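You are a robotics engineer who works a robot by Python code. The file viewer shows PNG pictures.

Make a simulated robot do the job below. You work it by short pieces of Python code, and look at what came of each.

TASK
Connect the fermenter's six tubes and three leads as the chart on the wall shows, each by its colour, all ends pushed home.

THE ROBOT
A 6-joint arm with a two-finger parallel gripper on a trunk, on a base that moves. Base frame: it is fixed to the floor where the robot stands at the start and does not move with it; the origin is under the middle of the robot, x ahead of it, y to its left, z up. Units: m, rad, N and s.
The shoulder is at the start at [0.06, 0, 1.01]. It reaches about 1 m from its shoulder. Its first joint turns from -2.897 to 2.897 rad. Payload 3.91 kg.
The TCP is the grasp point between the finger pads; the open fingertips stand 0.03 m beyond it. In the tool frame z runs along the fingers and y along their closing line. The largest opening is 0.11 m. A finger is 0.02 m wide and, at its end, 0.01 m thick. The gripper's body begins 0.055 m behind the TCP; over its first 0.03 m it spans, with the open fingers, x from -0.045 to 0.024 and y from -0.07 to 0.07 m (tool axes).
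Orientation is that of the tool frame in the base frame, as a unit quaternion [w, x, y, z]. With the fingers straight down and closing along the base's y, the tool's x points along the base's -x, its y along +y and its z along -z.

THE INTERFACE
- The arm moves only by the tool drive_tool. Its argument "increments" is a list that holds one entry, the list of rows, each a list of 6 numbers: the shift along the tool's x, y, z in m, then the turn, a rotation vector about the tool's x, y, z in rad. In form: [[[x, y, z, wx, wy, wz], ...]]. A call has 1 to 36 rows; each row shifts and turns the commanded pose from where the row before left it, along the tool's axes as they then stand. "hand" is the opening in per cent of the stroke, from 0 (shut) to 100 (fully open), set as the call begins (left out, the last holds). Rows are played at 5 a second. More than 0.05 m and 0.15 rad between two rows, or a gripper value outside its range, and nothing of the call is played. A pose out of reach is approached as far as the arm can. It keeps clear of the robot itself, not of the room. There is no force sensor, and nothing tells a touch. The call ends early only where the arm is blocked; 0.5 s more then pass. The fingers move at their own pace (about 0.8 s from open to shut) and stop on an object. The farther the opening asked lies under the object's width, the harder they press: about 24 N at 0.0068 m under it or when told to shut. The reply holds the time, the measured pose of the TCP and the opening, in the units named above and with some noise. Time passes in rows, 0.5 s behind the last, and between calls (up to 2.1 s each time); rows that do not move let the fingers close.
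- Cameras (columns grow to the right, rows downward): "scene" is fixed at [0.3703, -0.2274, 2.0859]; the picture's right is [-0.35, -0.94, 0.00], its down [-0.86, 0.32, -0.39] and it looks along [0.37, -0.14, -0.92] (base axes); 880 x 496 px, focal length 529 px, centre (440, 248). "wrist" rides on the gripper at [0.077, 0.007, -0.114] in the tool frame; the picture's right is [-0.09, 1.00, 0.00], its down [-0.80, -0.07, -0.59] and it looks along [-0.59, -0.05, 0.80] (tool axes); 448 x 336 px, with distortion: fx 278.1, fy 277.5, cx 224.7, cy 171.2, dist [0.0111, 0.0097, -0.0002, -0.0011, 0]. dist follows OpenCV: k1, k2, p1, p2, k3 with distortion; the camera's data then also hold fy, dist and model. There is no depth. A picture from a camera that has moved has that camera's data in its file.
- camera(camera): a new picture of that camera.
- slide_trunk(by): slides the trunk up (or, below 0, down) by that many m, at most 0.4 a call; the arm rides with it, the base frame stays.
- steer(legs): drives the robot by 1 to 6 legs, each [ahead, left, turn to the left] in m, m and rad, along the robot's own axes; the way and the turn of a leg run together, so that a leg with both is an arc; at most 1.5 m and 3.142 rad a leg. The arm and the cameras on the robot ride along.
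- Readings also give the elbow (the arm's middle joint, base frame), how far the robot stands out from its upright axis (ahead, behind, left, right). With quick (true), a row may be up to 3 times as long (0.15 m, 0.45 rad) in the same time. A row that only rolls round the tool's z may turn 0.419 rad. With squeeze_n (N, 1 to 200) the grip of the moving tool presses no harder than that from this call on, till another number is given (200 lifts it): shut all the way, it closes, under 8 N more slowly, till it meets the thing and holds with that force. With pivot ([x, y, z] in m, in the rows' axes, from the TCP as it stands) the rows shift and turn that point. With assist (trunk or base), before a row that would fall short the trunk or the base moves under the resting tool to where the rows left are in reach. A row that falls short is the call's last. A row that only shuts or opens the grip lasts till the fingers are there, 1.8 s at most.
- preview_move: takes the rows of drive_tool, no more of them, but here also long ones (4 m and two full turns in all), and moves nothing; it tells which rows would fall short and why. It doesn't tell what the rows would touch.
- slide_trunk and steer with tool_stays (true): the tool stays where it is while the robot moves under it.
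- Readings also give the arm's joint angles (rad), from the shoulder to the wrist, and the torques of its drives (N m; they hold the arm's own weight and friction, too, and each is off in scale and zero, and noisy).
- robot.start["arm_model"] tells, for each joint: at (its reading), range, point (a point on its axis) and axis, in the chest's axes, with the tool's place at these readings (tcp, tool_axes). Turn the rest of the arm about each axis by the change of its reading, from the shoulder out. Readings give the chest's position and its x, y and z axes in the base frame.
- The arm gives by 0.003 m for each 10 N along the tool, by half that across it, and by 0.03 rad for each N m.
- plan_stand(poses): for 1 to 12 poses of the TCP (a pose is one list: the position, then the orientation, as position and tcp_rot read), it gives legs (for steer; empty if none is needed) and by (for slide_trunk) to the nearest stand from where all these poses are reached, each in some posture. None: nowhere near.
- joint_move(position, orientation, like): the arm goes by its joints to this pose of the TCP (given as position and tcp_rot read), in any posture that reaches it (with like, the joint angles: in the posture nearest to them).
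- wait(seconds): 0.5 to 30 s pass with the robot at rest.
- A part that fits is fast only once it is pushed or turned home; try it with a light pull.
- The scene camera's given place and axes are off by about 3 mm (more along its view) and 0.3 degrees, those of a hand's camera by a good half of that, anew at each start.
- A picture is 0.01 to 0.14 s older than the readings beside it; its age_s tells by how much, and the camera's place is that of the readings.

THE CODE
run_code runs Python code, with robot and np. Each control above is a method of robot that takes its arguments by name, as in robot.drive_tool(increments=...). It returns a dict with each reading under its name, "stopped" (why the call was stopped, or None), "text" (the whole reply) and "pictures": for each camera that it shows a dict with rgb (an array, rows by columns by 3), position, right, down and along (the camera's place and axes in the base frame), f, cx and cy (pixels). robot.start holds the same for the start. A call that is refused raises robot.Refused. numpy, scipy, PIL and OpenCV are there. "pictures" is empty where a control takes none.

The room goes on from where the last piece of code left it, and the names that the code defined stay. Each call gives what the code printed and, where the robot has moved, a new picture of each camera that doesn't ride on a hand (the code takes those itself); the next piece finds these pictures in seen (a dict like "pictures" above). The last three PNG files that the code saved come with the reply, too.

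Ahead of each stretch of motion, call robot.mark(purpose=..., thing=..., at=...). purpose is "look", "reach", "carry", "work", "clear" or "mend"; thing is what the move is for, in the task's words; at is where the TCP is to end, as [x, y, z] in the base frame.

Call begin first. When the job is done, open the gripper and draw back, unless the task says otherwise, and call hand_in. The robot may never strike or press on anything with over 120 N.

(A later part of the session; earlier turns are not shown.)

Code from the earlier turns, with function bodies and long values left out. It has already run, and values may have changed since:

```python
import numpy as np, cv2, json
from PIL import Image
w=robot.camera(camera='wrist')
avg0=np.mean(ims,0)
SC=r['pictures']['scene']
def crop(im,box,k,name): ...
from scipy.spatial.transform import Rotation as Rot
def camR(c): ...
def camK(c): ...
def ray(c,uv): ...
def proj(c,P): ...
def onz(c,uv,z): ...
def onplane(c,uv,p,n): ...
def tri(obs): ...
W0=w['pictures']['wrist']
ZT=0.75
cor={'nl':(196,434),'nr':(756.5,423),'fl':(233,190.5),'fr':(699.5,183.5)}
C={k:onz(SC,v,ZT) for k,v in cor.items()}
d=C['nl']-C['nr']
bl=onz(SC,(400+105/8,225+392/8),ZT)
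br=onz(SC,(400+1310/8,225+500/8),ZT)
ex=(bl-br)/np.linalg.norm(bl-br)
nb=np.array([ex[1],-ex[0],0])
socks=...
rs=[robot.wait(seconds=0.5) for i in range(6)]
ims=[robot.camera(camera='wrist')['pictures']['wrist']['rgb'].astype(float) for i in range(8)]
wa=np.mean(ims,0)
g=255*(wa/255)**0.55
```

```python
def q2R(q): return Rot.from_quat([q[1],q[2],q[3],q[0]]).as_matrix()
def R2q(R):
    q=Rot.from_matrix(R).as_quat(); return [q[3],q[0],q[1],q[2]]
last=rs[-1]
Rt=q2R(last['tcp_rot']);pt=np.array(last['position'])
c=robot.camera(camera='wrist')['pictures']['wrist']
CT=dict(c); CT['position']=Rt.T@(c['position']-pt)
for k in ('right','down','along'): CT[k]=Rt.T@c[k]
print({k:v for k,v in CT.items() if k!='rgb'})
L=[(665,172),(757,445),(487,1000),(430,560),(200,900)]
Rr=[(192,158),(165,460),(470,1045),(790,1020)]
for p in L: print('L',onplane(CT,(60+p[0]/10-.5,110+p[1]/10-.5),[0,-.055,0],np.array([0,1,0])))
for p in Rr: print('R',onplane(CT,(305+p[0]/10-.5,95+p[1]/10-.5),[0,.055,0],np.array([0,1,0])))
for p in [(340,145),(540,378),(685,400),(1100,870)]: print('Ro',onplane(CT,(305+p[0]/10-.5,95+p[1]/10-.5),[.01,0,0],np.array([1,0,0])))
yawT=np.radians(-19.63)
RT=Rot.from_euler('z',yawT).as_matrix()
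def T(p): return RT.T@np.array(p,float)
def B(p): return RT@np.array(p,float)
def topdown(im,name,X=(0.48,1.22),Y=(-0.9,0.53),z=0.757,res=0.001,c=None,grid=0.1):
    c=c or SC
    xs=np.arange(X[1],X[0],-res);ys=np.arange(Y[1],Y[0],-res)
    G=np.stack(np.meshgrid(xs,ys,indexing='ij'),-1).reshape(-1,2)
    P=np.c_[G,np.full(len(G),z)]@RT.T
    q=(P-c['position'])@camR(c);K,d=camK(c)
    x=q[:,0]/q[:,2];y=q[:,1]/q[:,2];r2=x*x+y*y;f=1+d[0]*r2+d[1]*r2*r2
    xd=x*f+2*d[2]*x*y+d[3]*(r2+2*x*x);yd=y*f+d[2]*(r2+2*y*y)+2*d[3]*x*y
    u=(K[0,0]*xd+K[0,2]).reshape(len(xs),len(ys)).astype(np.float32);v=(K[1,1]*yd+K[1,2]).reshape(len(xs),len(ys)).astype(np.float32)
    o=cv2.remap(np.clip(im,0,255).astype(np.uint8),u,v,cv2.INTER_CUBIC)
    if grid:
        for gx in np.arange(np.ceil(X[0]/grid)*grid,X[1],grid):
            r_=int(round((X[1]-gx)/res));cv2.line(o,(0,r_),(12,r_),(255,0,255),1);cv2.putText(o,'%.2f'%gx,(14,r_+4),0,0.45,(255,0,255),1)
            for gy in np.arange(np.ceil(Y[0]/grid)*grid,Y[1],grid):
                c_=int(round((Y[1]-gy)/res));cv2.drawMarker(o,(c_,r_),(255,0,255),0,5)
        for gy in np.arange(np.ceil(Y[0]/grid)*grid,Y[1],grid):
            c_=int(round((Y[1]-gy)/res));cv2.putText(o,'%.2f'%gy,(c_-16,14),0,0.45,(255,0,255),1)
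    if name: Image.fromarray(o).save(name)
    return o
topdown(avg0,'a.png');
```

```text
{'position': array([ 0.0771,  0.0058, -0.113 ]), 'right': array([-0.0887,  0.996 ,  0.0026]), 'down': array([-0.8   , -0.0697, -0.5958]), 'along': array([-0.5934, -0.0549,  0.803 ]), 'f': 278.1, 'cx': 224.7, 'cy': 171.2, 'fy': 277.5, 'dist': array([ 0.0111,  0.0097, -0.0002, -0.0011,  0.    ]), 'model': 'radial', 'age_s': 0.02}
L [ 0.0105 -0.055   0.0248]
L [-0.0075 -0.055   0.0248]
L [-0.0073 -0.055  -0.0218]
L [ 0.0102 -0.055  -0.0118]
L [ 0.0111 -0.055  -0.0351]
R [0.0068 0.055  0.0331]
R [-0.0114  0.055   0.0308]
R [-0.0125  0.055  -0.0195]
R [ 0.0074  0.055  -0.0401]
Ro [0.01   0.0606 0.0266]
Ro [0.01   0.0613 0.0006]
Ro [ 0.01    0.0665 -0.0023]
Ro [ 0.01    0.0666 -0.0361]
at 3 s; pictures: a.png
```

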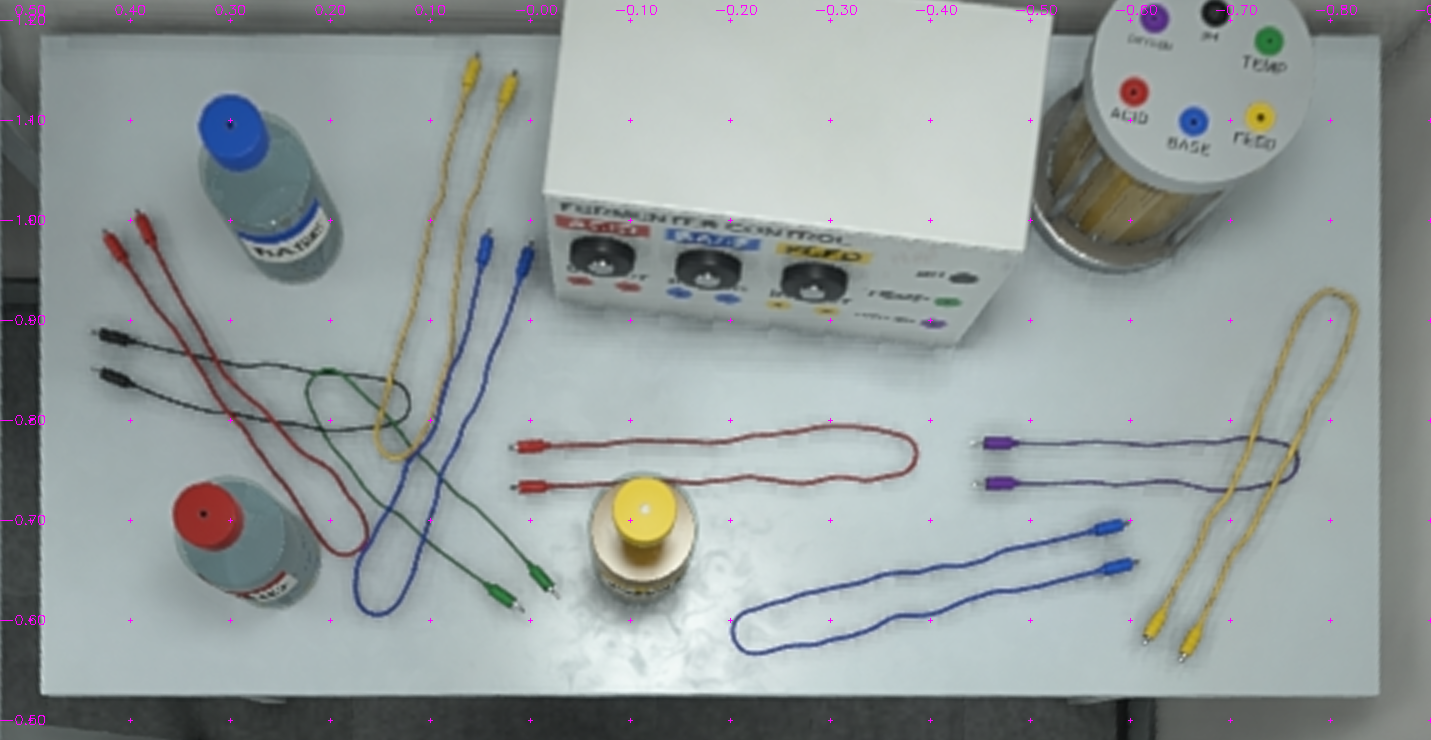

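```python
AM=robot.start['arm_model'];JI=[0,1,3,4,5,6]
q0=np.array(AM['at'])[JI];JR=np.array(AM['range'])[JI];JP=np.array(AM['point'])[JI];JA=np.array(AM['axis'])[JI];JA/=np.linalg.norm(JA,axis=1)[:,None]
tcp0=np.array(AM['tcp']);R0=np.array(AM['tool_axes']).T
U_,_,V_=np.linalg.svd(R0);R0=U_@V_
def rodr(a,t):
    K=np.array([[0,-a[2],a[1]],[a[2],0,-a[0]],[-a[1],a[0],0]]);return np.eye(3)+np.sin(t)*K+(1-np.cos(t))*K@K
def rv(R): return cv2.Rodrigues(R)[0].ravel()
def Rv(v): return cv2.Rodrigues(np.array(v,float))[0]
W56=JP[4]+JA[4]*0.0649
def fk(q,full=False):
    R=np.eye(3);t=np.zeros(3);ax=[];pts=[];fr=[]
    for i in range(6):
        ax.append(R@JA[i]);pts.append(R@JP[i]+t)
        Ri=rodr(JA[i],q[i]-q0[i]);t=R@(JP[i]-Ri@JP[i])+t;R=R@Ri;fr.append((R,t))
    p=R@tcp0+t;Rr=R@R0
    if not full: return p,Rr
    ax=np.array(ax);pts=np.array(pts)
    J=np.r_[np.cross(ax,p-pts).T,ax.T]
    return p,Rr,J,pts,ax,fr
def ik(p,R,q,it=30):
    q=np.array(q,float)
    for i in range(it):
        p1,R1,J,*_=fk(q,True);e=np.r_[p-p1,0.3*rv(R@R1.T)]
        if np.linalg.norm(e)<2e-5: return q,True
        J=J*np.array([1,1,1,.3,.3,.3])[:,None]
        dq=J.T@np.linalg.solve(J@J.T+1e-5*np.eye(6),e);m=np.abs(dq).max()
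        q+=dq*min(1,0.4/m)
    return q,False
def inlim(q,m=0.0): return np.all(q>JR[:,0]+m) and np.all(q<JR[:,1]-m)
# everything in the table frame; chest=(pos,R)
def chest_of(X,Y,yaw=0,z=1.01): return np.array([X,Y,z]),Rot.from_euler('z',yaw).as_matrix()
def ikw(ch,p,R,q,it=30): return ik(ch[1].T@(p-ch[0]),ch[1].T@R,q,it)
def allik(ch,p,R):
    out=[];pl=ch[1].T@(p-ch[0]);y=-np.arctan2(pl[1],pl[0]-.06)
    for j5 in (-2.4,-1.2,0,1.2,2.4):
        for j6 in (-1.,1.):
            for j7 in (-2,0,2):
                q,ok=ikw(ch,p,R,[y,0.6,1.4,j5,j6,j7],40)
                if not ok: continue
                q=(q+np.pi)%(2*np.pi)-np.pi
                if inlim(q) and not any(np.abs(q-o).max()<0.02 for o in out): out.append(q)
    return out
def toolR(a,up,opt,th=45):
    # a: plug axis; up: the side on which the hand stands (square to a)
    a=np.array(a,float);a/=np.linalg.norm(a);up=np.array(up,float);up=up-a*(up@a);up/=np.linalg.norm(up);t=np.radians(th)
    z=a*np.sin(t)-up*np.cos(t);x=a*np.cos(t)+up*np.sin(t)
    if opt=='B': x=-x
    return np.stack([x,np.cross(z,x),z],1)
def hd(deg): return np.array([np.cos(np.radians(deg)),np.sin(np.radians(deg)),0])
UP=np.array([0,0,1.])
BOX=dict(bl=T(bl),n=T(nb),ex=T(ex),w=0.404,d=0.197,top=0.988)
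print(BOX)
lidpx={'vOX':(361,235),'vpH':(526,218),'vTEMP':(689,284),'vR':(335,415),'vB':(517,488),'vY':(704,473)}
S={k:T(onz(SC,(575+a/8-.5,150+b/8-.5),1.0)) for k,(a,b) in lidpx.items()}
for k,(a,b) in socks.items(): S[k]=T(onplane(SC,(400+a/8-.5,225+b/8-.5),bl,nb))
S['fR']=T(onz(SC,(200+289/4-.5,150+827/4-.5),0.973));S['fB']=T(onz(SC,(200+386/4-.5,150+271/4-.5),0.973));S['fY']=T(onz(SC,(370+937/12-.5,330+260/12-.5),0.973))
for k,v in S.items(): print(k,v)
for ch in [chest_of(0.2,-0.2),chest_of(0.2,-0.45)]:
  print('chest',ch[0])
  for opt in 'BA':
    for nm,p,a,up in [('pick',[0.777,-0.468,0.757],hd(90),UP),('OX',S['OX']-0.02*BOX['n'],BOX['n'],UP),('Bin',S['Bin']-0.02*BOX['n'],BOX['n'],UP),('vOX left',S['vOX']+.02*UP,-UP,hd(100)),('vOX front',S['vOX']+.02*UP,-UP,hd(170))]:
        R=toolR(a,up,opt);print(opt,nm,[np.round(q,2) for q in allik(ch,np.array(p)-0.028*R[:,2],R)])
```

```text
{'bl': array([ 0.9226, -0.0268,  0.75  ]), 'n': array([ 0.9935, -0.1135,  0.    ]), 'ex': array([0.1135, 0.9935, 0.    ]), 'w': 0.404, 'd': 0.197, 'top': 0.988}
vOX [ 1.06   -0.5263  1.    ]
vpH [ 1.0649 -0.576   1.    ]
vTEMP [ 1.0417 -0.6202  1.    ]
vR [ 1.0002 -0.5096  1.    ]
vB [ 0.9756 -0.5584  1.    ]
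vY [ 0.9794 -0.6131  1.    ]
Rin [ 0.9199 -0.0509  0.8081]
Rout [ 0.9146 -0.097   0.807 ]
Bin [ 0.909  -0.1466  0.8058]
Bout [ 0.9036 -0.1933  0.8057]
Yin [ 0.8981 -0.2421  0.8044]
Yout [ 0.8927 -0.2891  0.8026]
pH [ 0.8809 -0.3925  0.9147]
TEMP [ 0.8809 -0.3923  0.8582]
OX [ 0.8809 -0.3925  0.8025]
fR [0.6608 0.2596 0.973 ]
fB [0.9866 0.2375 0.973 ]
fY [ 0.6647 -0.1103  0.973 ]
chest [ 0.2  -0.2   1.01]
B pick [array([ 0.78,  1.32,  0.94, -2.61, -1.51,  0.58]), array([ 0.62,  1.3 ,  0.78,  0.61,  1.58, -2.35])]
B OX [array([ 0.24,  0.96,  1.69, -0.3 , -0.3 ,  0.2 ]), array([ 0.39,  0.92,  1.48,  1.7 ,  0.2 , -1.91])]
B Bin [array([-0.17,  0.91,  1.48,  1.5 , -0.2 , -1.29]), array([-0.03,  0.95,  1.69, -2.8 ,  0.3 ,  2.91])]
B vOX left []
B vOX front [array([ 0.52,  1.06,  0.67, -2.76, -0.7 , -0.55]), array([0.34, 1.04, 0.6 , 0.18, 0.73, 2.89])]
A pick [array([ 0.78,  1.32,  0.94, -2.61, -1.51, -2.56]), array([0.62, 1.3 , 0.78, 0.61, 1.58, 0.79])]
A OX [array([ 0.24,  0.96,  1.69, -0.3 , -0.3 , -2.94]), array([0.39, 0.92, 1.48, 1.7 , 0.2 , 1.24])]
A Bin [array([-0.17,  0.91,  1.48,  1.5 , -0.2 ,  1.85]), array([-0.03,  0.95,  1.69, -2.8 ,  0.3 , -0.23])]
A vOX left []
A vOX front [array([ 0.52,  1.06,  0.67, -2.76, -0.7 ,  2.59]), array([ 0.34,  1.04,  0.6 ,  0.18,  0.73, -0.26])]
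chest [ 0.2  -0.45  1.01]
B pick [array([ 0.42,  1.14,  1.48, -2.32, -1.08,  0.54]), array([ 0.26,  1.11,  1.25,  0.83,  1.19, -2.32])]
B OX [array([-0.22,  0.9 ,  1.56,  1.26, -0.25, -1.01]), array([-0.04,  0.93,  1.77, -2.83,  0.36,  2.96])]
B Bin [array([-0.56,  1.03,  1.18,  2.06, -0.52, -1.61]), array([-0.6 ,  1.07,  1.47, -1.67,  0.48,  2.23])]
B vOX left []
B vOX front [array([-0.02,  0.89,  0.98, -0.29,  0.52, -2.75])]
A pick [array([ 0.42,  1.14,  1.48, -2.32, -1.08, -2.6 ]), array([0.26, 1.11, 1.25, 0.83, 1.19, 0.82])]
A OX [array([-0.22,  0.9 ,  1.56,  1.26, -0.25,  2.13]), array([-0.04,  0.93,  1.77, -2.83,  0.36, -0.18])]
A Bin [array([-0.6 ,  1.07,  1.47, -1.67,  0.48, -0.91]), array([-0.56,  1.03,  1.18,  2.06, -0.52,  1.53])]
A vOX left []
A vOX front [array([-0.02,  0.89,  0.98, -0.29,  0.52,  0.39])]
at 3 s; pictures: none, as the robot has not moved
```

```python
print('right wall',T(onz(SC,(653,432),0)),T(onz(SC,(661,490),0)),' back wall',T(onz(SC,(213,281),0)))
def sd_box(P,c,R,h):
    d=np.abs((P-c)@R)-h;return np.linalg.norm(np.maximum(d,0),axis=1)+np.minimum(d.max(1),0)
def sd_cyl(P,c,ax,r,h):
    v=P-c;t=v@ax;d=np.c_[np.linalg.norm(v-np.outer(t,ax),axis=1)-r,np.abs(t)-h];return np.linalg.norm(np.maximum(d,0),axis=1)+np.minimum(d.max(1),0)
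WALLX,WALLY=1.2,-0.87
def obstacles():
    n,e=BOX['n'],BOX['ex'];Rb=np.stack([n,e,UP],1);c=BOX['bl']+n*BOX['d']/2-e*BOX['w']/2;c[2]=(ZT+BOX['top'])/2
    O={'table':lambda P:sd_box(P,np.array([.857,-.18,ZT-.02]),np.eye(3),np.array([.331,.672,.02])),
       'box':lambda P:sd_box(P,c,Rb,np.array([BOX['d']/2,BOX['w']/2,(BOX['top']-ZT)/2])),
       'wall':lambda P:np.minimum(WALLX-P[:,0],P[:,1]-WALLY)}
    vc=np.mean([S[k] for k in S if k[0]=='v'],0);vt=vc[2];vc[2]=(vt+ZT)/2
    O['vessel']=lambda P:sd_cyl(P,vc,UP,.092,(vt-ZT)/2)
    for k in 'RBY':
        f=S['f'+k].copy();h=(S[k+'in']+S[k+'out'])/2+UP*0.075-n*.014
        O['f'+k]=lambda P,f=f:np.minimum(sd_cyl(P,np.r_[f[:2],(f[2]+ZT)/2],UP,.027,(f[2]-ZT)/2),sd_cyl(P,np.r_[f[:2],ZT+.085],UP,.05,.085))
        O['pump'+k]=lambda P,h=h:sd_cyl(P,h,n,.032,.016)
    return O
OB=obstacles()
def lin(a,b,n): return np.linspace(np.array(a,float),np.array(b,float),n)
def gridpts(xs,ys,zs): return np.array([[x,y,z] for x in xs for y in ys for z in zs])
BODY=gridpts(np.linspace(-.045,.024,4),np.linspace(-.073,.073,9),[-.055,-.085,-.125])
CAMP=np.array([[.077,.007,-.114],[.085,.007,-.13],[.077,.03,-.114],[.077,-.02,-.114],[.05,0,-.12]])
def robot_pts(ch,q,wd=0.03):
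    p,R,J,pts,ax,fr=fk(q,True);w=fr[3][0]@W56+fr[3][1];G={}
    G['upper']=(lin(pts[1],pts[2],8),.065);G['fore']=(np.r_[lin(pts[2],pts[3],3),lin(pts[3],w,7)],.05)
    G['wrist']=(np.r_[lin(w,pts[4],3),lin(pts[4],p-.15*R[:,2],3)],.048)
    G['body']=(p+BODY@R.T,0.);G['cam']=(p+CAMP@R.T,.02)
    F=np.r_[gridpts([-.01,.01],[-wd/2-.01,wd/2+.01],[.029,.015]),gridpts([-.01,.01],[-wd/2-.014,wd/2+.014],[0,-.02,-.04])]
    G['fing']=(p+F@R.T,0.)
    return {k:(ch[0]+P@ch[1].T,r) for k,(P,r) in G.items()}
def clear(ch,q,wd=0.03,fing=False):
    G=robot_pts(ch,q,wd)
    if not fing: G.pop('fing')
    P=np.concatenate([g[0] for g in G.values()]);r=np.concatenate([np.full(len(g[0]),g[1]) for g in G.values()]);nm=sum([[k]*len(g[0]) for k,g in G.items()],[])
    best=(9,'')
    for k,f in OB.items():
        d=f(P)-r;i=d.argmin()
        if d[i]<best[0]: best=(round(float(d[i]),3),nm[i]+'/'+k)
    return best
def show(ch,nm,p,a,up,opt,th=45):
    R=toolR(a,up,opt,th);print(opt,nm,*[(np.round(q,2).tolist(),clear(ch,q)) for q in allik(ch,np.array(p)-0.028*R[:,2],R)])
for ch in [chest_of(0.22,-0.2,0,1.1),chest_of(0.22,-0.35,0,1.1),chest_of(0.22,-0.2,0,0.9)]:
  print('chest',ch[0])
  for opt in 'B':
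    for nm,p,a,up in [('pick',[0.777,-0.468,0.757],hd(90),UP),('OX',S['OX']-0.02*BOX['n'],BOX['n'],UP),('pH',S['pH']-0.02*BOX['n'],BOX['n'],UP),('green',[0.64,-0.01,0.757],hd(-130),UP),('vOX 135',S['vOX']+.02*UP,-UP,hd(135)),('vOX 180',S['vOX']+.02*UP,-UP,hd(180)),('vOX 225',S['vOX']+.02*UP,-UP,hd(225))]:
        show(ch,nm,p,a,up,opt)
```

```text
right wall [ 0.557  -0.8871  0.    ] [ 0.3602 -0.8809  0.    ]  back wall [1.1864 0.8438 0.    ]
chest [ 0.22 -0.2   1.1 ]
B pick ([0.8, 1.46, 0.92, -2.62, -1.4, 0.51], (0.033, 'cam/table')) ([0.63, 1.44, 0.77, 0.61, 1.49, -2.44], (0.033, 'cam/table'))
B OX ([0.25, 1.15, 1.68, -0.21, -0.48, 0.09], (0.03, 'body/pumpY')) ([0.49, 1.13, 1.53, 2.34, 0.37, -2.65], (0.03, 'body/pumpY'))
B pH ([0.25, 0.89, 1.76, -0.33, -0.3, 0.22], (0.05, 'body/box')) ([0.4, 0.85, 1.54, 1.65, 0.2, -1.85], (0.05, 'body/box'))
B green
B vOX 135 ([0.39, 1.1, 0.69, 2.68, -0.66, 0.66], (0.047, 'body/vessel')) ([0.24, 1.12, 0.85, -0.73, 0.59, -2.1], (0.047, 'body/vessel'))
B vOX 180 ([0.56, 1.12, 0.85, -2.41, -0.59, -1.05], (0.047, 'body/vessel')) ([0.4, 1.1, 0.69, 0.47, 0.66, 2.47], (0.047, 'body/vessel'))
B vOX 225
chest [ 0.22 -0.35  1.1 ]
B pick ([0.6, 1.35, 1.31, -2.44, -1.12, 0.44], (0.033, 'cam/table')) ([0.43, 1.32, 1.1, 0.75, 1.23, -2.45], (0.033, 'cam/table'))
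B OX ([-0.1, 1.12, 1.69, 0.33, -0.47, -0.15], (0.03, 'body/pumpY'))
B pH ([-0.07, 0.83, 1.7, 0.66, -0.22, -0.52], (0.05, 'body/box'))
B green
B vOX 135 ([0.17, 1.02, 0.82, 2.48, -0.73, 0.99], (0.047, 'body/vessel')) ([0.03, 1.05, 1.02, -0.92, 0.66, -1.75], (0.047, 'body/vessel'))
B vOX 180 ([0.35, 1.0, 1.12, -2.39, -0.37, -0.97], (0.047, 'body/vessel')) ([0.18, 0.98, 0.97, 0.31, 0.43, 2.73], (0.047, 'body/vessel'))
B vOX 225 ([0.47, 1.2, 0.69, -2.3, -1.13, -1.59], (0.047, 'body/vessel')) ([0.35, 1.17, 0.51, 0.76, 1.19, 1.82], (0.047, 'body/vessel'))
chest [ 0.22 -0.2   0.9 ]
B pick ([0.8, 1.12, 1.03, -2.63, -1.61, 0.62], (0.033, 'cam/table')) ([0.63, 1.09, 0.88, 0.61, 1.68, -2.3], (0.033, 'cam/table'))
B OX ([0.28, 0.7, 1.8, -0.7, -0.18, 0.58], (0.03, 'body/pumpY')) ([0.29, 0.67, 1.57, 0.81, 0.17, -0.93], (0.03, 'body/pumpY'))
B pH ([0.46, 0.51, 1.74, -2.08, -0.28, 1.85], (0.05, 'body/box')) ([0.25, 0.49, 1.55, 0.3, 0.34, -0.38], (0.05, 'body/box'))
B green
B vOX 135 ([0.39, 0.97, 0.41, 2.82, -1.04, 0.45], (0.047, 'body/vessel')) ([0.22, 0.99, 0.5, -0.47, 1.0, -2.46], (0.047, 'body/vessel'))
B vOX 180 ([0.57, 1.0, 0.49, -2.67, -1.01, -0.69], (0.047, 'body/vessel')) ([0.4, 0.97, 0.4, 0.32, 1.05, 2.69], (0.047, 'body/vessel'))
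B vOX 225
at 3 s; pictures: none, as the robot has not moved
```

```python
def margin(q):
    return min(abs(q[4])-0.0,(2.0-abs(q[4]))*2,(2.86-abs(q[3]))*1.0,(3.0-abs(q[5]))*1.2,(q[2]-0.15)*1.2,(2.65-q[2]),(2.06-q[1]))
def famik(ch,p,R,sg):
    pl=ch[1].T@(p-ch[0]);y=-np.arctan2(pl[1],pl[0]-.06);best=None
    for j5 in (0,-1.8,1.8):
        q=np.array([y,0.8,1.3,j5,sg*0.8,0.])
        Rl=ch[1].T@R;R1=fk(q)[1];d=R1.T@Rl;q[5]=np.arctan2(d[1,0]-d[0,1],d[0,0]+d[1,1])
        q,ok=ikw(ch,p,R,q,25);q=(q+np.pi)%(2*np.pi)-np.pi
        if ok and q[4]*sg>0 and inlim(q): return q
    return None
def pose(p,a,up,opt,th=45):
    R=toolR(a,up,opt,th);return np.array(p)-0.028*R[:,2],R
import itertools,time
def search(poses,Xs,Ys,Zs,sgs=(1,-1),top=6,cl=0.015):
    out=[]
    for X,Y,Z,sg in itertools.product(Xs,Ys,Zs,sgs):
        ch=chest_of(X,Y,0,Z);qs=[];m=9
        for p,R in poses:
            q=famik(ch,p,R,sg)
            if q is None: m=-1;break
            m=min(m,margin(q));qs.append(q)
        if m>0: out.append((m,X,Y,Z,sg,qs))
    out.sort(key=lambda t:-t[0]);n=0
    for m,X,Y,Z,sg,qs in out:
        cs=[clear(chest_of(X,Y,0,Z),q) for q in qs]
        if min(c[0] for c in cs)<cl: continue
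        print('%.2f'%m,X,Y,Z,sg,[np.round(q[2:],1).tolist() for q in qs],min(cs));n+=1
        if n>=top: break
t0=time.time()
ps=[pose([0.777,-0.468,0.757],hd(90),UP,'B'),pose(S['OX']-0.02*BOX['n'],BOX['n'],UP,'B'),pose(S['TEMP']-0.02*BOX['n'],BOX['n'],UP,'B'),pose(S['vOX']+.02*UP,-UP,hd(150),'B'),pose(S['vOX']+.08*UP,-UP,hd(150),'B')]
search(ps,[0.16,0.23],[-.55,-.45,-.35,-.25,-.15],[.7,.8,.9,1.0,1.11],top=10)
print(time.time()-t0)
```

```text
0.36 0.23 -0.55 0.9 1 [[1.4, 0.9, 1.1, -2.1], [1.9, -2.0, 0.4, 2.3], [1.8, -1.6, 0.4, 2.0], [0.9, -0.6, 1.0, -2.1], [0.7, -0.6, 1.1, -2.2]] (0.03, 'body/pumpY')
0.35 0.23 -0.55 1.11 -1 [[1.6, -2.0, -0.9, 0.3], [1.5, 1.1, -0.4, -0.7], [1.5, 1.3, -0.4, -0.9], [0.9, 2.4, -0.7, 1.1], [0.9, 2.5, -0.8, 1.0]] (0.03, 'body/pumpY')
0.32 0.16 -0.55 1.0 1 [[1.2, 0.9, 1.1, -2.2], [1.6, -2.3, 0.4, 2.6], [1.7, -2.0, 0.3, 2.3], [0.7, -0.7, 0.9, -2.1], [0.6, -0.6, 1.0, -2.2]] (0.03, 'body/pumpY')
0.27 0.23 -0.55 1.0 1 [[1.4, 1.0, 1.0, -2.3], [1.8, -2.4, 0.4, 2.8], [1.9, -2.2, 0.4, 2.6], [1.0, -0.8, 0.8, -1.9], [0.9, -0.7, 0.9, -2.0]] (0.03, 'body/pumpY')
0.27 0.16 -0.55 1.11 -1 [[1.4, -2.1, -0.9, 0.5], [1.3, 1.4, -0.3, -1.0], [1.3, 1.6, -0.3, -1.3], [0.6, 2.5, -0.8, 0.9], [0.6, 2.6, -0.9, 0.8]] (0.03, 'body/pumpY')
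0.26 0.23 -0.45 1.11 -1 [[1.5, -2.2, -1.0, 0.4], [1.6, 0.7, -0.5, -0.3], [1.7, 0.9, -0.4, -0.5], [1.0, 2.5, -0.6, 0.9], [1.0, 2.6, -0.6, 0.8]] (0.03, 'body/pumpY')
0.24 0.23 -0.55 1.0 -1 [[1.7, -2.1, -0.9, 0.5], [1.6, 1.6, -0.4, -1.2], [1.6, 1.9, -0.4, -1.5], [0.9, 2.6, -0.8, 0.9], [0.8, 2.6, -0.9, 0.8]] (0.03, 'body/pumpY')
0.23 0.23 -0.45 0.8 1 [[1.3, 0.8, 1.4, -2.1], [1.9, -1.4, 0.2, 1.6], [1.8, -0.9, 0.4, 1.1], [0.6, -0.5, 1.1, -2.4], [0.3, -0.4, 1.3, -2.5]] (0.03, 'body/pumpY')
0.22 0.23 -0.15 1.11 1 [[0.6, 0.6, 1.6, -2.4], [1.5, 2.1, 0.4, -2.5], [1.5, 1.9, 0.3, -2.2], [0.8, -0.3, 0.4, -2.8], [0.8, -0.2, 0.6, -2.8]] (0.03, 'body/pumpY')
0.20 0.16 -0.55 1.11 1 [[1.1, 1.0, 1.0, -2.3], [1.5, -2.5, 0.5, 2.8], [1.6, -2.4, 0.4, 2.7], [0.8, -0.8, 0.7, -1.9], [0.8, -0.7, 0.8, -2.0]] (0.03, 'body/pumpY')
3.864595413208008
at 3 s; pictures: none, as the robot has not moved
```

```python
from scipy.ndimage import uniform_filter1d
from scipy.spatial.transform import Slerp
# camera mount in the tool frame (as given); refined later
MP=np.array([0.077,0.0065,-0.1135]);MR=camR(CT)
MR=Rv([-0.0022,0,0])@MR
print(MR.T)
def tcam(c):
    d=dict(c);d['position']=T(c['position']);R=RT.T@camR(c);d['right'],d['down'],d['along']=R[:,0],R[:,1],R[:,2];return d
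ST=tcam(SC)
VIEWS=[];LOG=[]
def snap(n=4,keep=True):
    cs=[robot.camera(camera='wrist')['pictures']['wrist'] for i in range(n)]
    c=tcam(cs[-1]);c['rgb']=np.mean([x['rgb'].astype(np.float32) for x in cs],0)
    Rc=camR(c);c['R']=Rc@MR.T;c['p']=c['position']-c['R']@MP;c['last']={k:v for k,v in last.items() if k not in('pictures','text')}
    if keep: VIEWS.append(c);c['id']=len(VIEWS)-1
    return c
def scene(n=6):
    return np.mean([robot.camera(camera='scene')['pictures']['scene']['rgb'].astype(np.float32) for i in range(n)],0)
def state():
    return (T(last['chest position']),RT.T@np.array(last['chest axes']).T),np.array(last['joint angles'])[JI]
def now():
    c=snap(1,False);return c['p'],c['R']
def upd(r,pr=True):
    global last
    last=r;LOG.append({k:v for k,v in r.items() if k not in('pictures','text')})
    if pr: print('t',r['time'],'stop',r['stopped'],'tcp',T(r['position']),'w',r['width'],'q',np.array(r['joint angles'])[JI],'chest',T(r['chest position']))
    if r['stopped']: print(r['text'])
    return r
def mark(purpose,thing,p): robot.mark(purpose=purpose,thing=thing,at=[round(float(x),4) for x in B(p)])
def mkpath(ws,v=0.045,wv=0.14,sm=2.0):
    # ws: list of (p,R[,v]); smooth path, one pose per row
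    ts=[0]
    for a,b in zip(ws[:-1],ws[1:]):
        vv=b[2] if len(b)>2 else v
        ts.append(ts[-1]+max(np.linalg.norm(b[0]-a[0])/vv,np.linalg.norm(rv(a[1].T@b[1]))/wv,0.05))
    ts=np.array(ts);N=int(np.ceil(ts[-1]+sm));ts*=(N-sm)/ts[-1];K=20
    t=np.clip(np.arange(-N*K,2*N*K+1)/K-sm/2,0,ts[-1])
    P=np.stack([np.interp(t,ts,[w[0][i] for w in ws]) for i in range(3)],1)
    Q=Slerp(ts,Rot.from_matrix([w[1] for w in ws]))(t).as_quat()
    for i in range(1,len(Q)):
        if Q[i]@Q[i-1]<0: Q[i]*=-1
    k=int(sm*K)|1;P=uniform_filter1d(P,k,0,mode='nearest');Q=uniform_filter1d(Q,k,0,mode='nearest')
    idx=N*K+np.arange(N+1)*K;out=list(zip(P[idx],Rot.from_quat(Q[idx]).as_matrix()))
    out[0]=ws[0][:2];out[-1]=ws[-1][:2];return out
def rows_of(path):
    return [np.r_[a[1].T@(b[0]-a[0]),rv(a[1].T@b[1])].round(6).tolist() for a,b in zip(path[:-1],path[1:])]
def check(path,ch=None,q=None,wd=0.03,verbose=False,pr=True):
    if ch is None: ch,q=state()
    qs=[np.array(q)];cl=[];cf=[];ok=True
    for i,(p,R) in enumerate(path[1:]):
        q,o=ikw(ch,p,R,qs[-1]);ok&=o and inlim(q,0.03);qs.append(q);cl.append(clear(ch,q,wd)+(i,));cf.append(clear(ch,q,wd,True)+(i,))
        if verbose: print(i,p,q,cl[-1],o)
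    qs=np.array(qs)
    if pr: print('rows',len(path)-1,'ok',ok,'minJ6 %.2f'%np.abs(qs[:,4]).min(),'dq',np.abs(np.diff(qs,axis=0)).max(0).round(2),'clear',min(cl),'with fingers',min(cf),'end',qs[-1].round(2))
    return ok,qs,min(cl)[0]
def play(path,**kw):
    rows=rows_of(path)
    while rows:
        n=len(rows) if len(rows)<=36 else int(np.ceil(len(rows)/np.ceil(len(rows)/36)))
        r=robot.drive_tool(increments=[rows[:n]],**kw);rows=rows[n:];upd(r,not rows or bool(r['stopped']))
        if r['stopped']: break
    return r
def go(ws,v=0.045,wv=0.14,sm=2.0,dry=False,mincl=0.008,wd=0.03,**kw):
    path=mkpath([now()]+list(ws),v,wv,sm);ok,qs,cl=check(path,wd=wd)
    if dry: return path
    assert ok and cl>=mincl,'path not clear'
    r=play(path,**kw);p,R=now();print('  err mm',(p-ws[-1][0])*1000,'rot',rv(R@ws[-1][1].T));return r
def drive_to(X,Y,yaw=0,**kw):
    ch,_=state();y0=np.arctan2(ch[1][1,0],ch[1][0,0]);d=Rot.from_euler('z',-y0).apply([X-ch[0][0],Y-ch[0][1],0])[:2];th=yaw-y0
    if abs(th)>1e-4:
        V=np.array([[np.sin(th),np.cos(th)-1],[1-np.cos(th),np.sin(th)]])/th;d=np.linalg.solve(V,d)
    return upd(robot.steer(legs=[[float(d[0]),float(d[1]),float(th)]],**kw))
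def save(im,name,k=3,box=None,gam=1.0):
    im=255*(np.clip(im,0,255)/255)**gam
    crop(im,box or (0,0,im.shape[1],im.shape[0]),k,name)
V0=snap()
ch=chest_of(0.215,-0.2,0,1.01)
for nm,p,a,up in [('pick',[0.777,-0.468,0.757],hd(90),UP),('OX',S['OX']-0.02*BOX['n'],BOX['n'],UP),('vOX 135',S['vOX']+.02*UP,-UP,hd(135)),('vOX 135 hi',S['vOX']+.08*UP,-UP,hd(135))]: show(ch,nm,p,a,up,'B')
mark('reach','purple lead',[0.64,-0.085,1.16])
drive_to(0.215,-0.2)
print(last['text'])
V1=snap();save(V1['rgb'],'a.png',2);print(V1['p'],T(last['position']))
```

```text
[[-0.0887  0.9961  0.0004]
 [-0.8    -0.071  -0.5958]
 [-0.5934 -0.0532  0.8032]]
B pick ([0.8, 1.3, 0.99, -2.62, -1.48, 0.56], (0.033, 'cam/table')) ([0.63, 1.28, 0.84, 0.61, 1.56, -2.38], (0.033, 'cam/table'))
B OX ([0.25, 0.94, 1.74, -0.29, -0.33, 0.18], (0.03, 'body/pumpY')) ([0.42, 0.91, 1.53, 1.82, 0.22, -2.04], (0.03, 'body/pumpY'))
B vOX 135 ([0.39, 1.03, 0.59, 2.76, -0.82, 0.56], (0.047, 'body/vessel')) ([0.23, 1.05, 0.71, -0.57, 0.76, -2.29], (0.047, 'body/vessel'))
B vOX 135 hi ([0.39, 1.0, 0.49, 2.8, -0.94, 0.49], (0.107, 'body/vessel')) ([0.22, 1.02, 0.6, -0.51, 0.89, -2.39], (0.107, 'body/vessel'))
t 5.2 stop None tcp [ 0.6393 -0.0873  1.1616] w 0.11 q [-0.482  0.161  1.484  0.     1.497  0.482] chest [ 0.2165 -0.2009  1.0092]
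time: 5.2
position: [0.5728, -0.297, 1.1616]
tcp_rot: [0.0, 0.173, 0.985, 0.0]
width: 0.11
joint angles: [-0.482, 0.161, 0.0, 1.484, 0.0, 1.497, 0.482]
joint torques: [-0.05, -9.09, 0.6, -9.11, -1.06, -0.09, 0.01]
elbow: [0.2096, -0.2823, 1.4422]
trunk travel left (down, up): [-0.425, 0.115]
robot x, y, heading: [0.1334, -0.2586, -0.349]
stands out: [0.471, 0.28, 0.28, 0.28]
chest position: [0.1364, -0.2619, 1.0092]
chest axes: [[0.94, -0.3412, -0.0001], [0.3412, 0.94, -0.0007], [0.0003, 0.0006, 1.0]]
[ 0.6387 -0.0871  1.1617] [ 0.6393 -0.0873  1.1616]
at 5 s; pictures: scene, a.png
```

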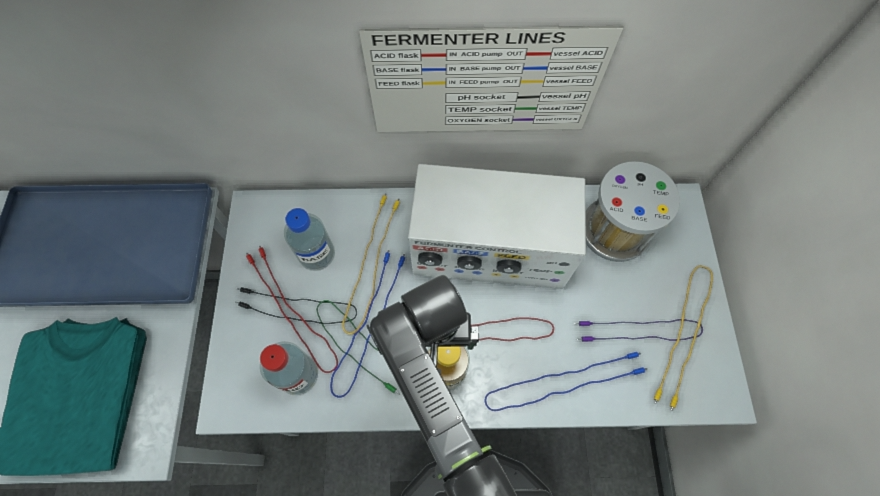

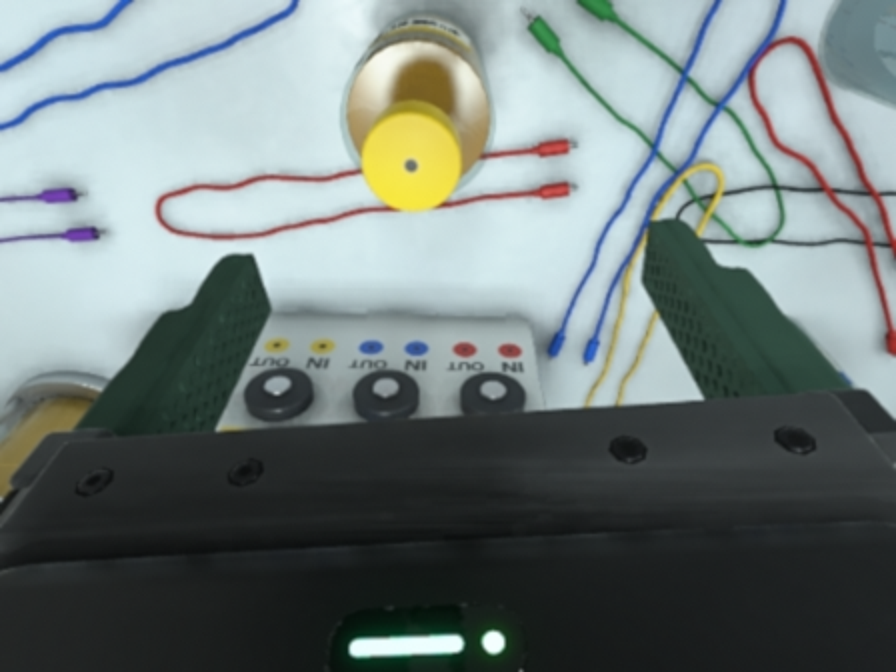

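```python
pP=np.array([0.777,-0.468,0.757]);pg,Rg=pose(pP,hd(90),UP,'B')
hov=pg-0.085*Rg[:,2]
p_,R_=now()
Rm=Slerp([0,1],Rot.from_matrix([R_,Rg]))(0.45).as_matrix()
pm=np.array([0.72,-0.47,1.0])
path=mkpath([(p_,R_),(np.array([0.67,-0.28,1.12]),Slerp([0,1],Rot.from_matrix([R_,Rg]))(0.2).as_matrix()),(pm,Rm),(hov,Rg)]);check(path)
cm=dict(CT);cm['position']=pm+Rm@MP;Rc=Rm@MR;cm['right'],cm['down'],cm['along']=Rc.T
for k in ('OX','TEMP','pH','Yout','vOX'): print(k,proj(cm,S[k]))
print('purple',proj(cm,pP))
```

```text
rows 19 ok True minJ6 1.25 dq [0.13 0.09 0.11 0.05 0.08 0.21] clear (0.078, 'fore/vessel', 18) with fingers (0.059, 'fing/table', 18) end [ 0.69  1.26  0.68  0.58  1.75 -2.33]
OX [177.1794 127.391 ]
TEMP [181.5129 158.6348]
pH [186.4194 196.3366]
Yout [230.7367 150.2678]
vOX [  9.7712 325.5221]
purple [154.9051  16.6087]
at 5 s; pictures: none, as the robot has not moved
```

```python
mark('reach','purple lead',pm)
go([(np.array([0.67,-0.28,1.12]),Slerp([0,1],Rot.from_matrix([R_,Rg]))(0.2).as_matrix()),(pm,Rm)],hand=27)
V2=snap(6);save(V2['rgb'],'a.png',3);print(V2['p'],T(last['position']),rv(V2['R']@(RT.T@q2R(last['tcp_rot'])).T))
save(scene(),'b.png',5,(480,250,720,496))
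```

```text
rows 12 ok True minJ6 1.25 dq [0.13 0.09 0.07 0.05 0.05 0.21] clear (0.14, 'body/box', 10) with fingers (0.136, 'fing/box', 10) end [ 0.57  0.64  1.28  0.4   1.29 -1.37]
t 8.5 stop None tcp [ 0.7188 -0.4692  0.9971] w 0.0301 q [ 0.569  0.639  1.295  0.396  1.283 -1.374] chest [ 0.2174 -0.2012  1.0093]
  err mm [-1.2528  0.246  -3.8089] rot [0.0014 0.005  0.0012]
[ 0.7187 -0.4698  0.9962] [ 0.7188 -0.4692  0.9971] [-0.003   0.0025  0.0002]
at 9 s; pictures: scene, a.png, b.png
```

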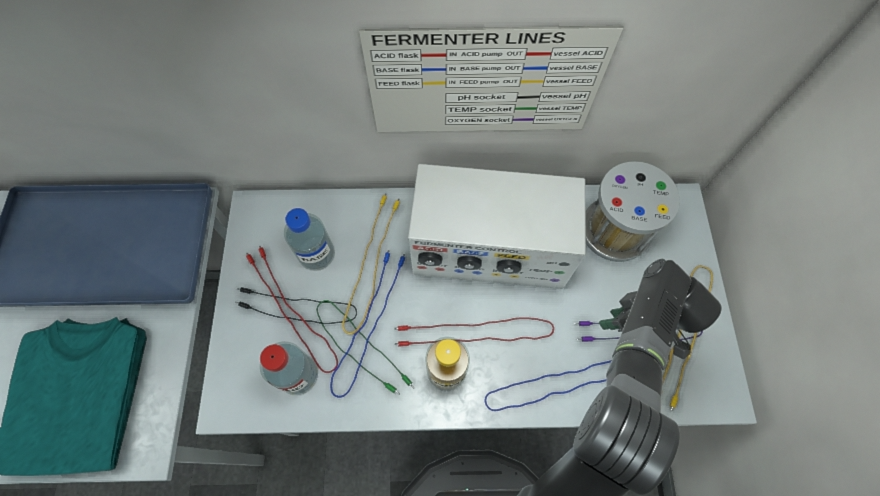

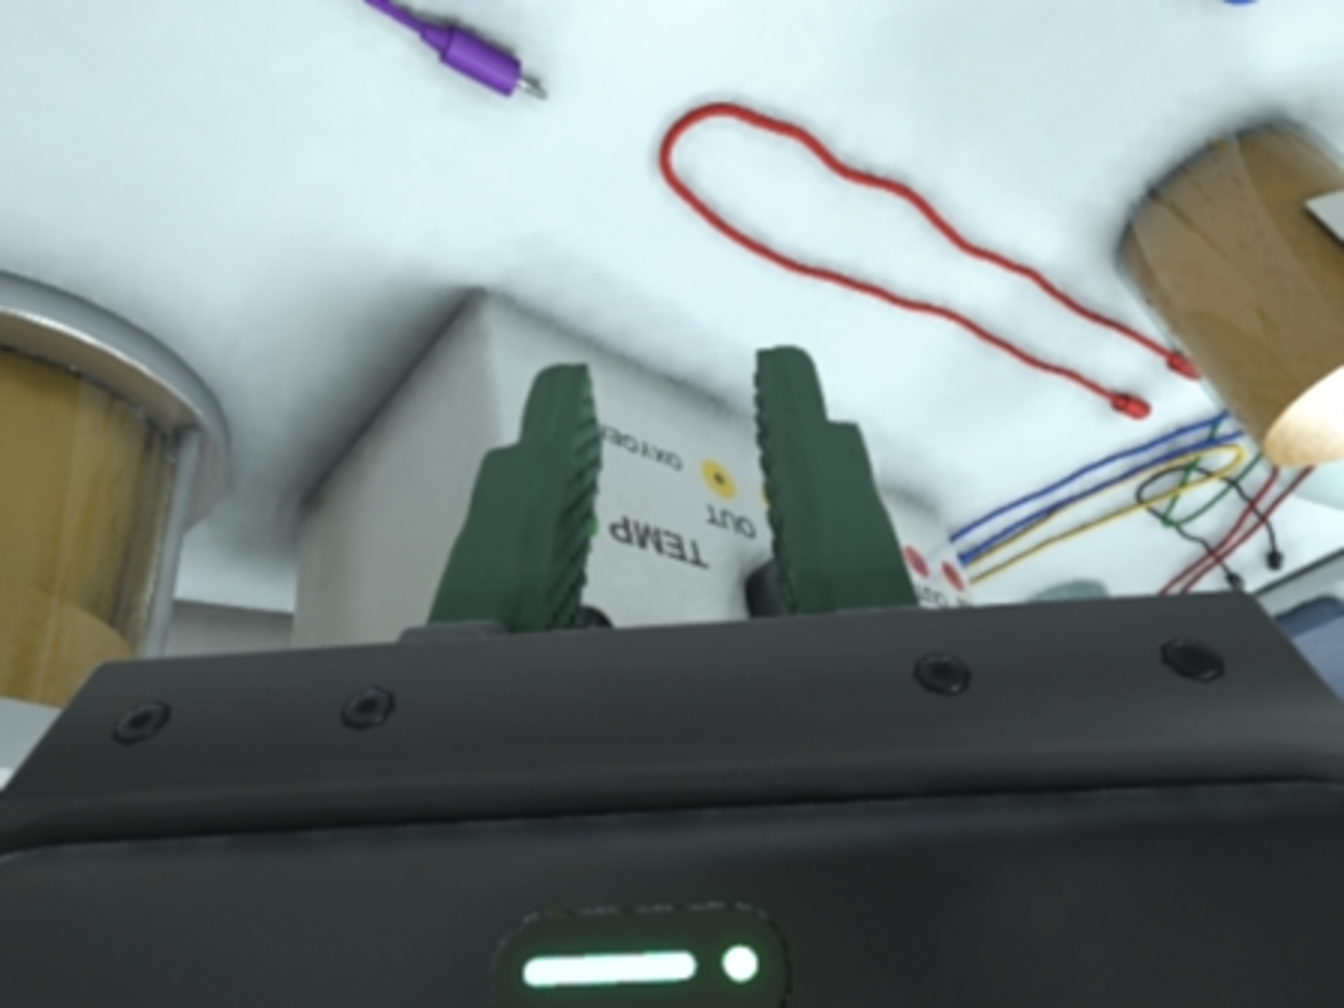

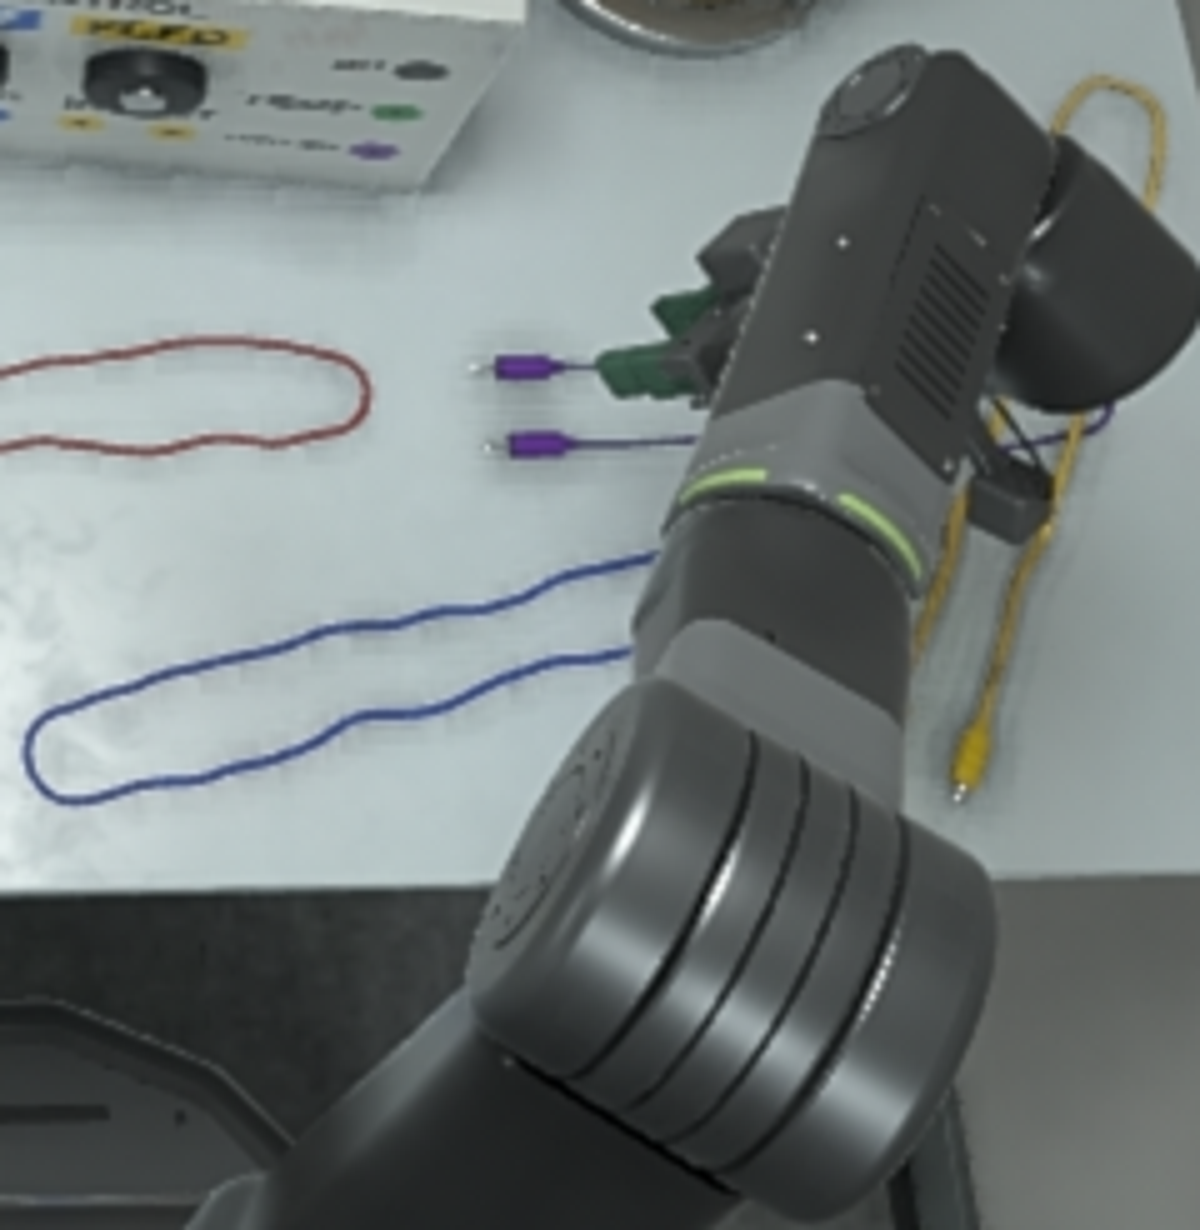

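```python
mark('reach','purple lead',hov)
go([(hov,Rg)])
V3=snap(6);save(V3['rgb'],'a.png',3);print(V3['p'],T(last['position']),rv(V3['R']@(RT.T@q2R(last['tcp_rot'])).T))
sc3=scene();save(sc3,'b.png',6,(540,250,780,420))
```

```text
rows 9 ok True minJ6 1.28 dq [0.03 0.09 0.11 0.04 0.08 0.16] clear (0.078, 'fore/vessel', 8) with fingers (0.059, 'fing/table', 8) end [ 0.69  1.25  0.68  0.58  1.74 -2.33]
t 10.6 stop None tcp [ 0.7792 -0.5466  0.8407] w 0.0301 q [ 0.691  1.246  0.686  0.588  1.744 -2.33 ] chest [ 0.2176 -0.2033  1.0106]
  err mm [0.9402 0.6732 2.186 ] rot [ 0.0035 -0.0048  0.0019]
[ 0.7779 -0.5472  0.8391] [ 0.7792 -0.5466  0.8407] [-0.0017 -0.0003  0.003 ]
at 11 s; pictures: scene, a.png, b.png
```

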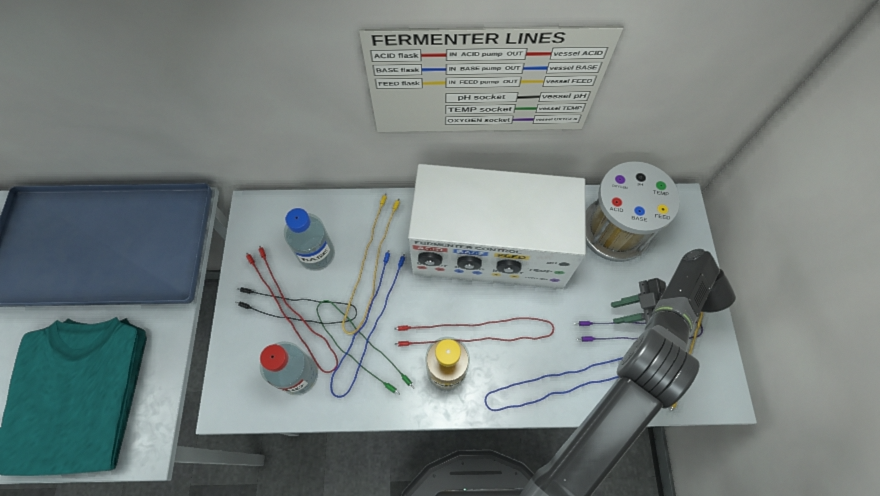

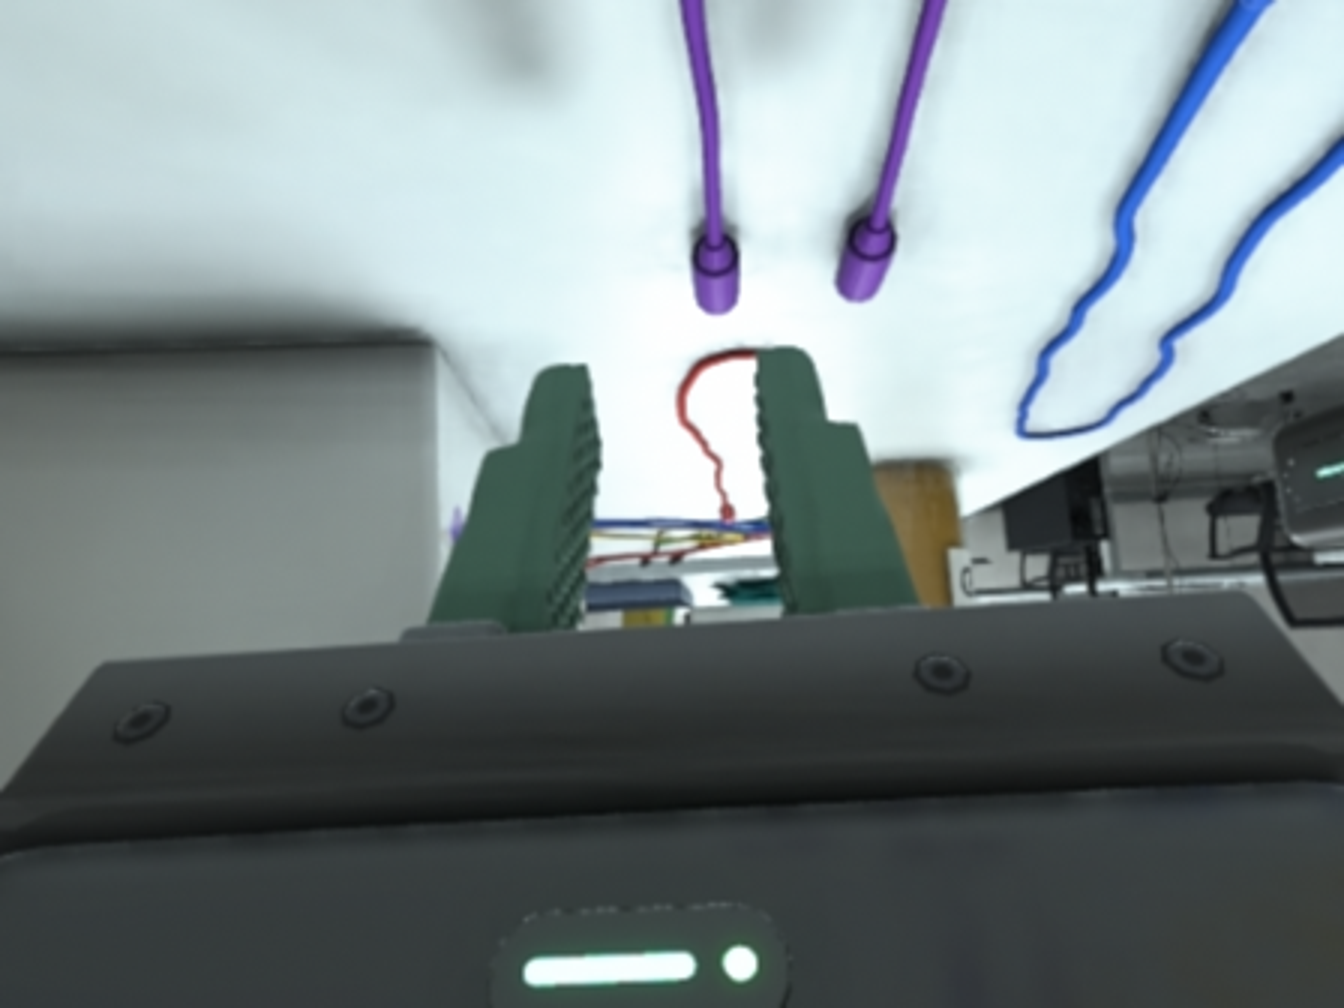

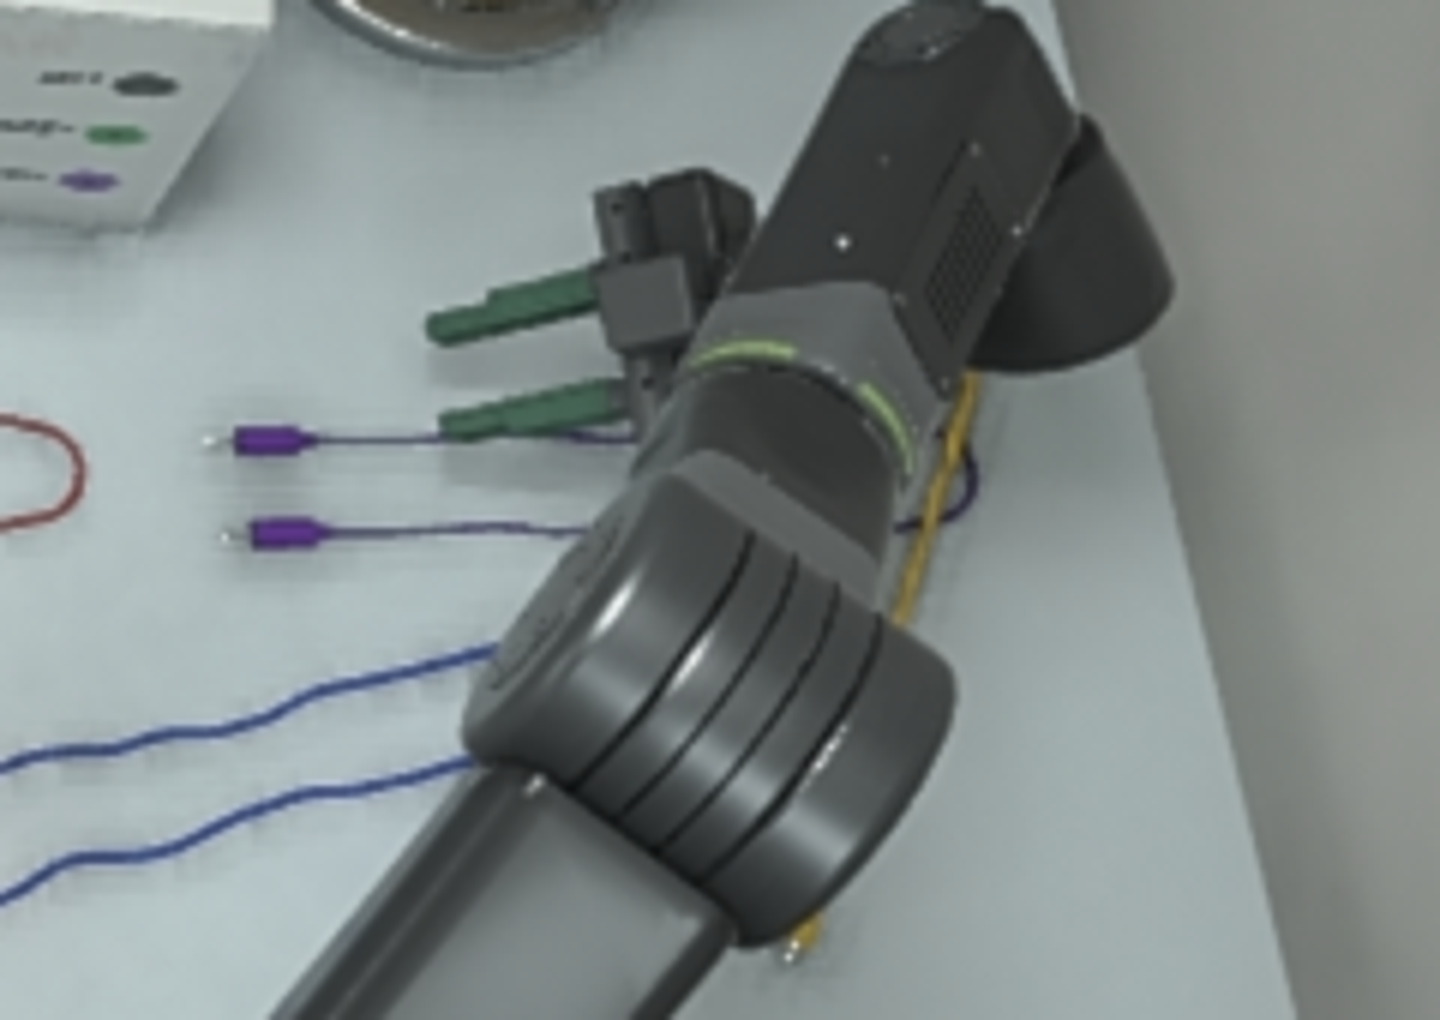

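```python
for i in range(3):
    upd(robot.wait(seconds=0.5));p,R=now();print((p-hov)*1000,rv(R@Rg.T))
V3b=snap(10)
save(V3b['rgb'],'a.png',10,(165,60,305,160),0.8)
save(V2['rgb'],'b.png',14,(110,0,200,50),0.8)
```

```text
t 11.1 stop None tcp [ 0.7793 -0.5465  0.8411] w 0.0301 q [ 0.691  1.246  0.688  0.588  1.74  -2.328] chest [ 0.2174 -0.2033  1.0106]
[ 0.8616 -0.4326  2.2493] [ 0.0009 -0.0059 -0.0009]
t 11.6 stop None tcp [ 0.7793 -0.5465  0.8411] w 0.0301 q [ 0.691  1.246  0.688  0.588  1.74  -2.328] chest [ 0.2174 -0.2033  1.0106]
[ 0.908  -0.4398  2.3234] [ 0.0007 -0.0058 -0.0013]
t 12.1 stop None tcp [ 0.7793 -0.5465  0.8411] w 0.0301 q [ 0.691  1.246  0.688  0.588  1.74  -2.328] chest [ 0.2174 -0.2033  1.0106]
[ 0.908  -0.4398  2.3234] [ 0.0007 -0.0058 -0.0013]
at 12 s; pictures: scene, a.png, b.png
```

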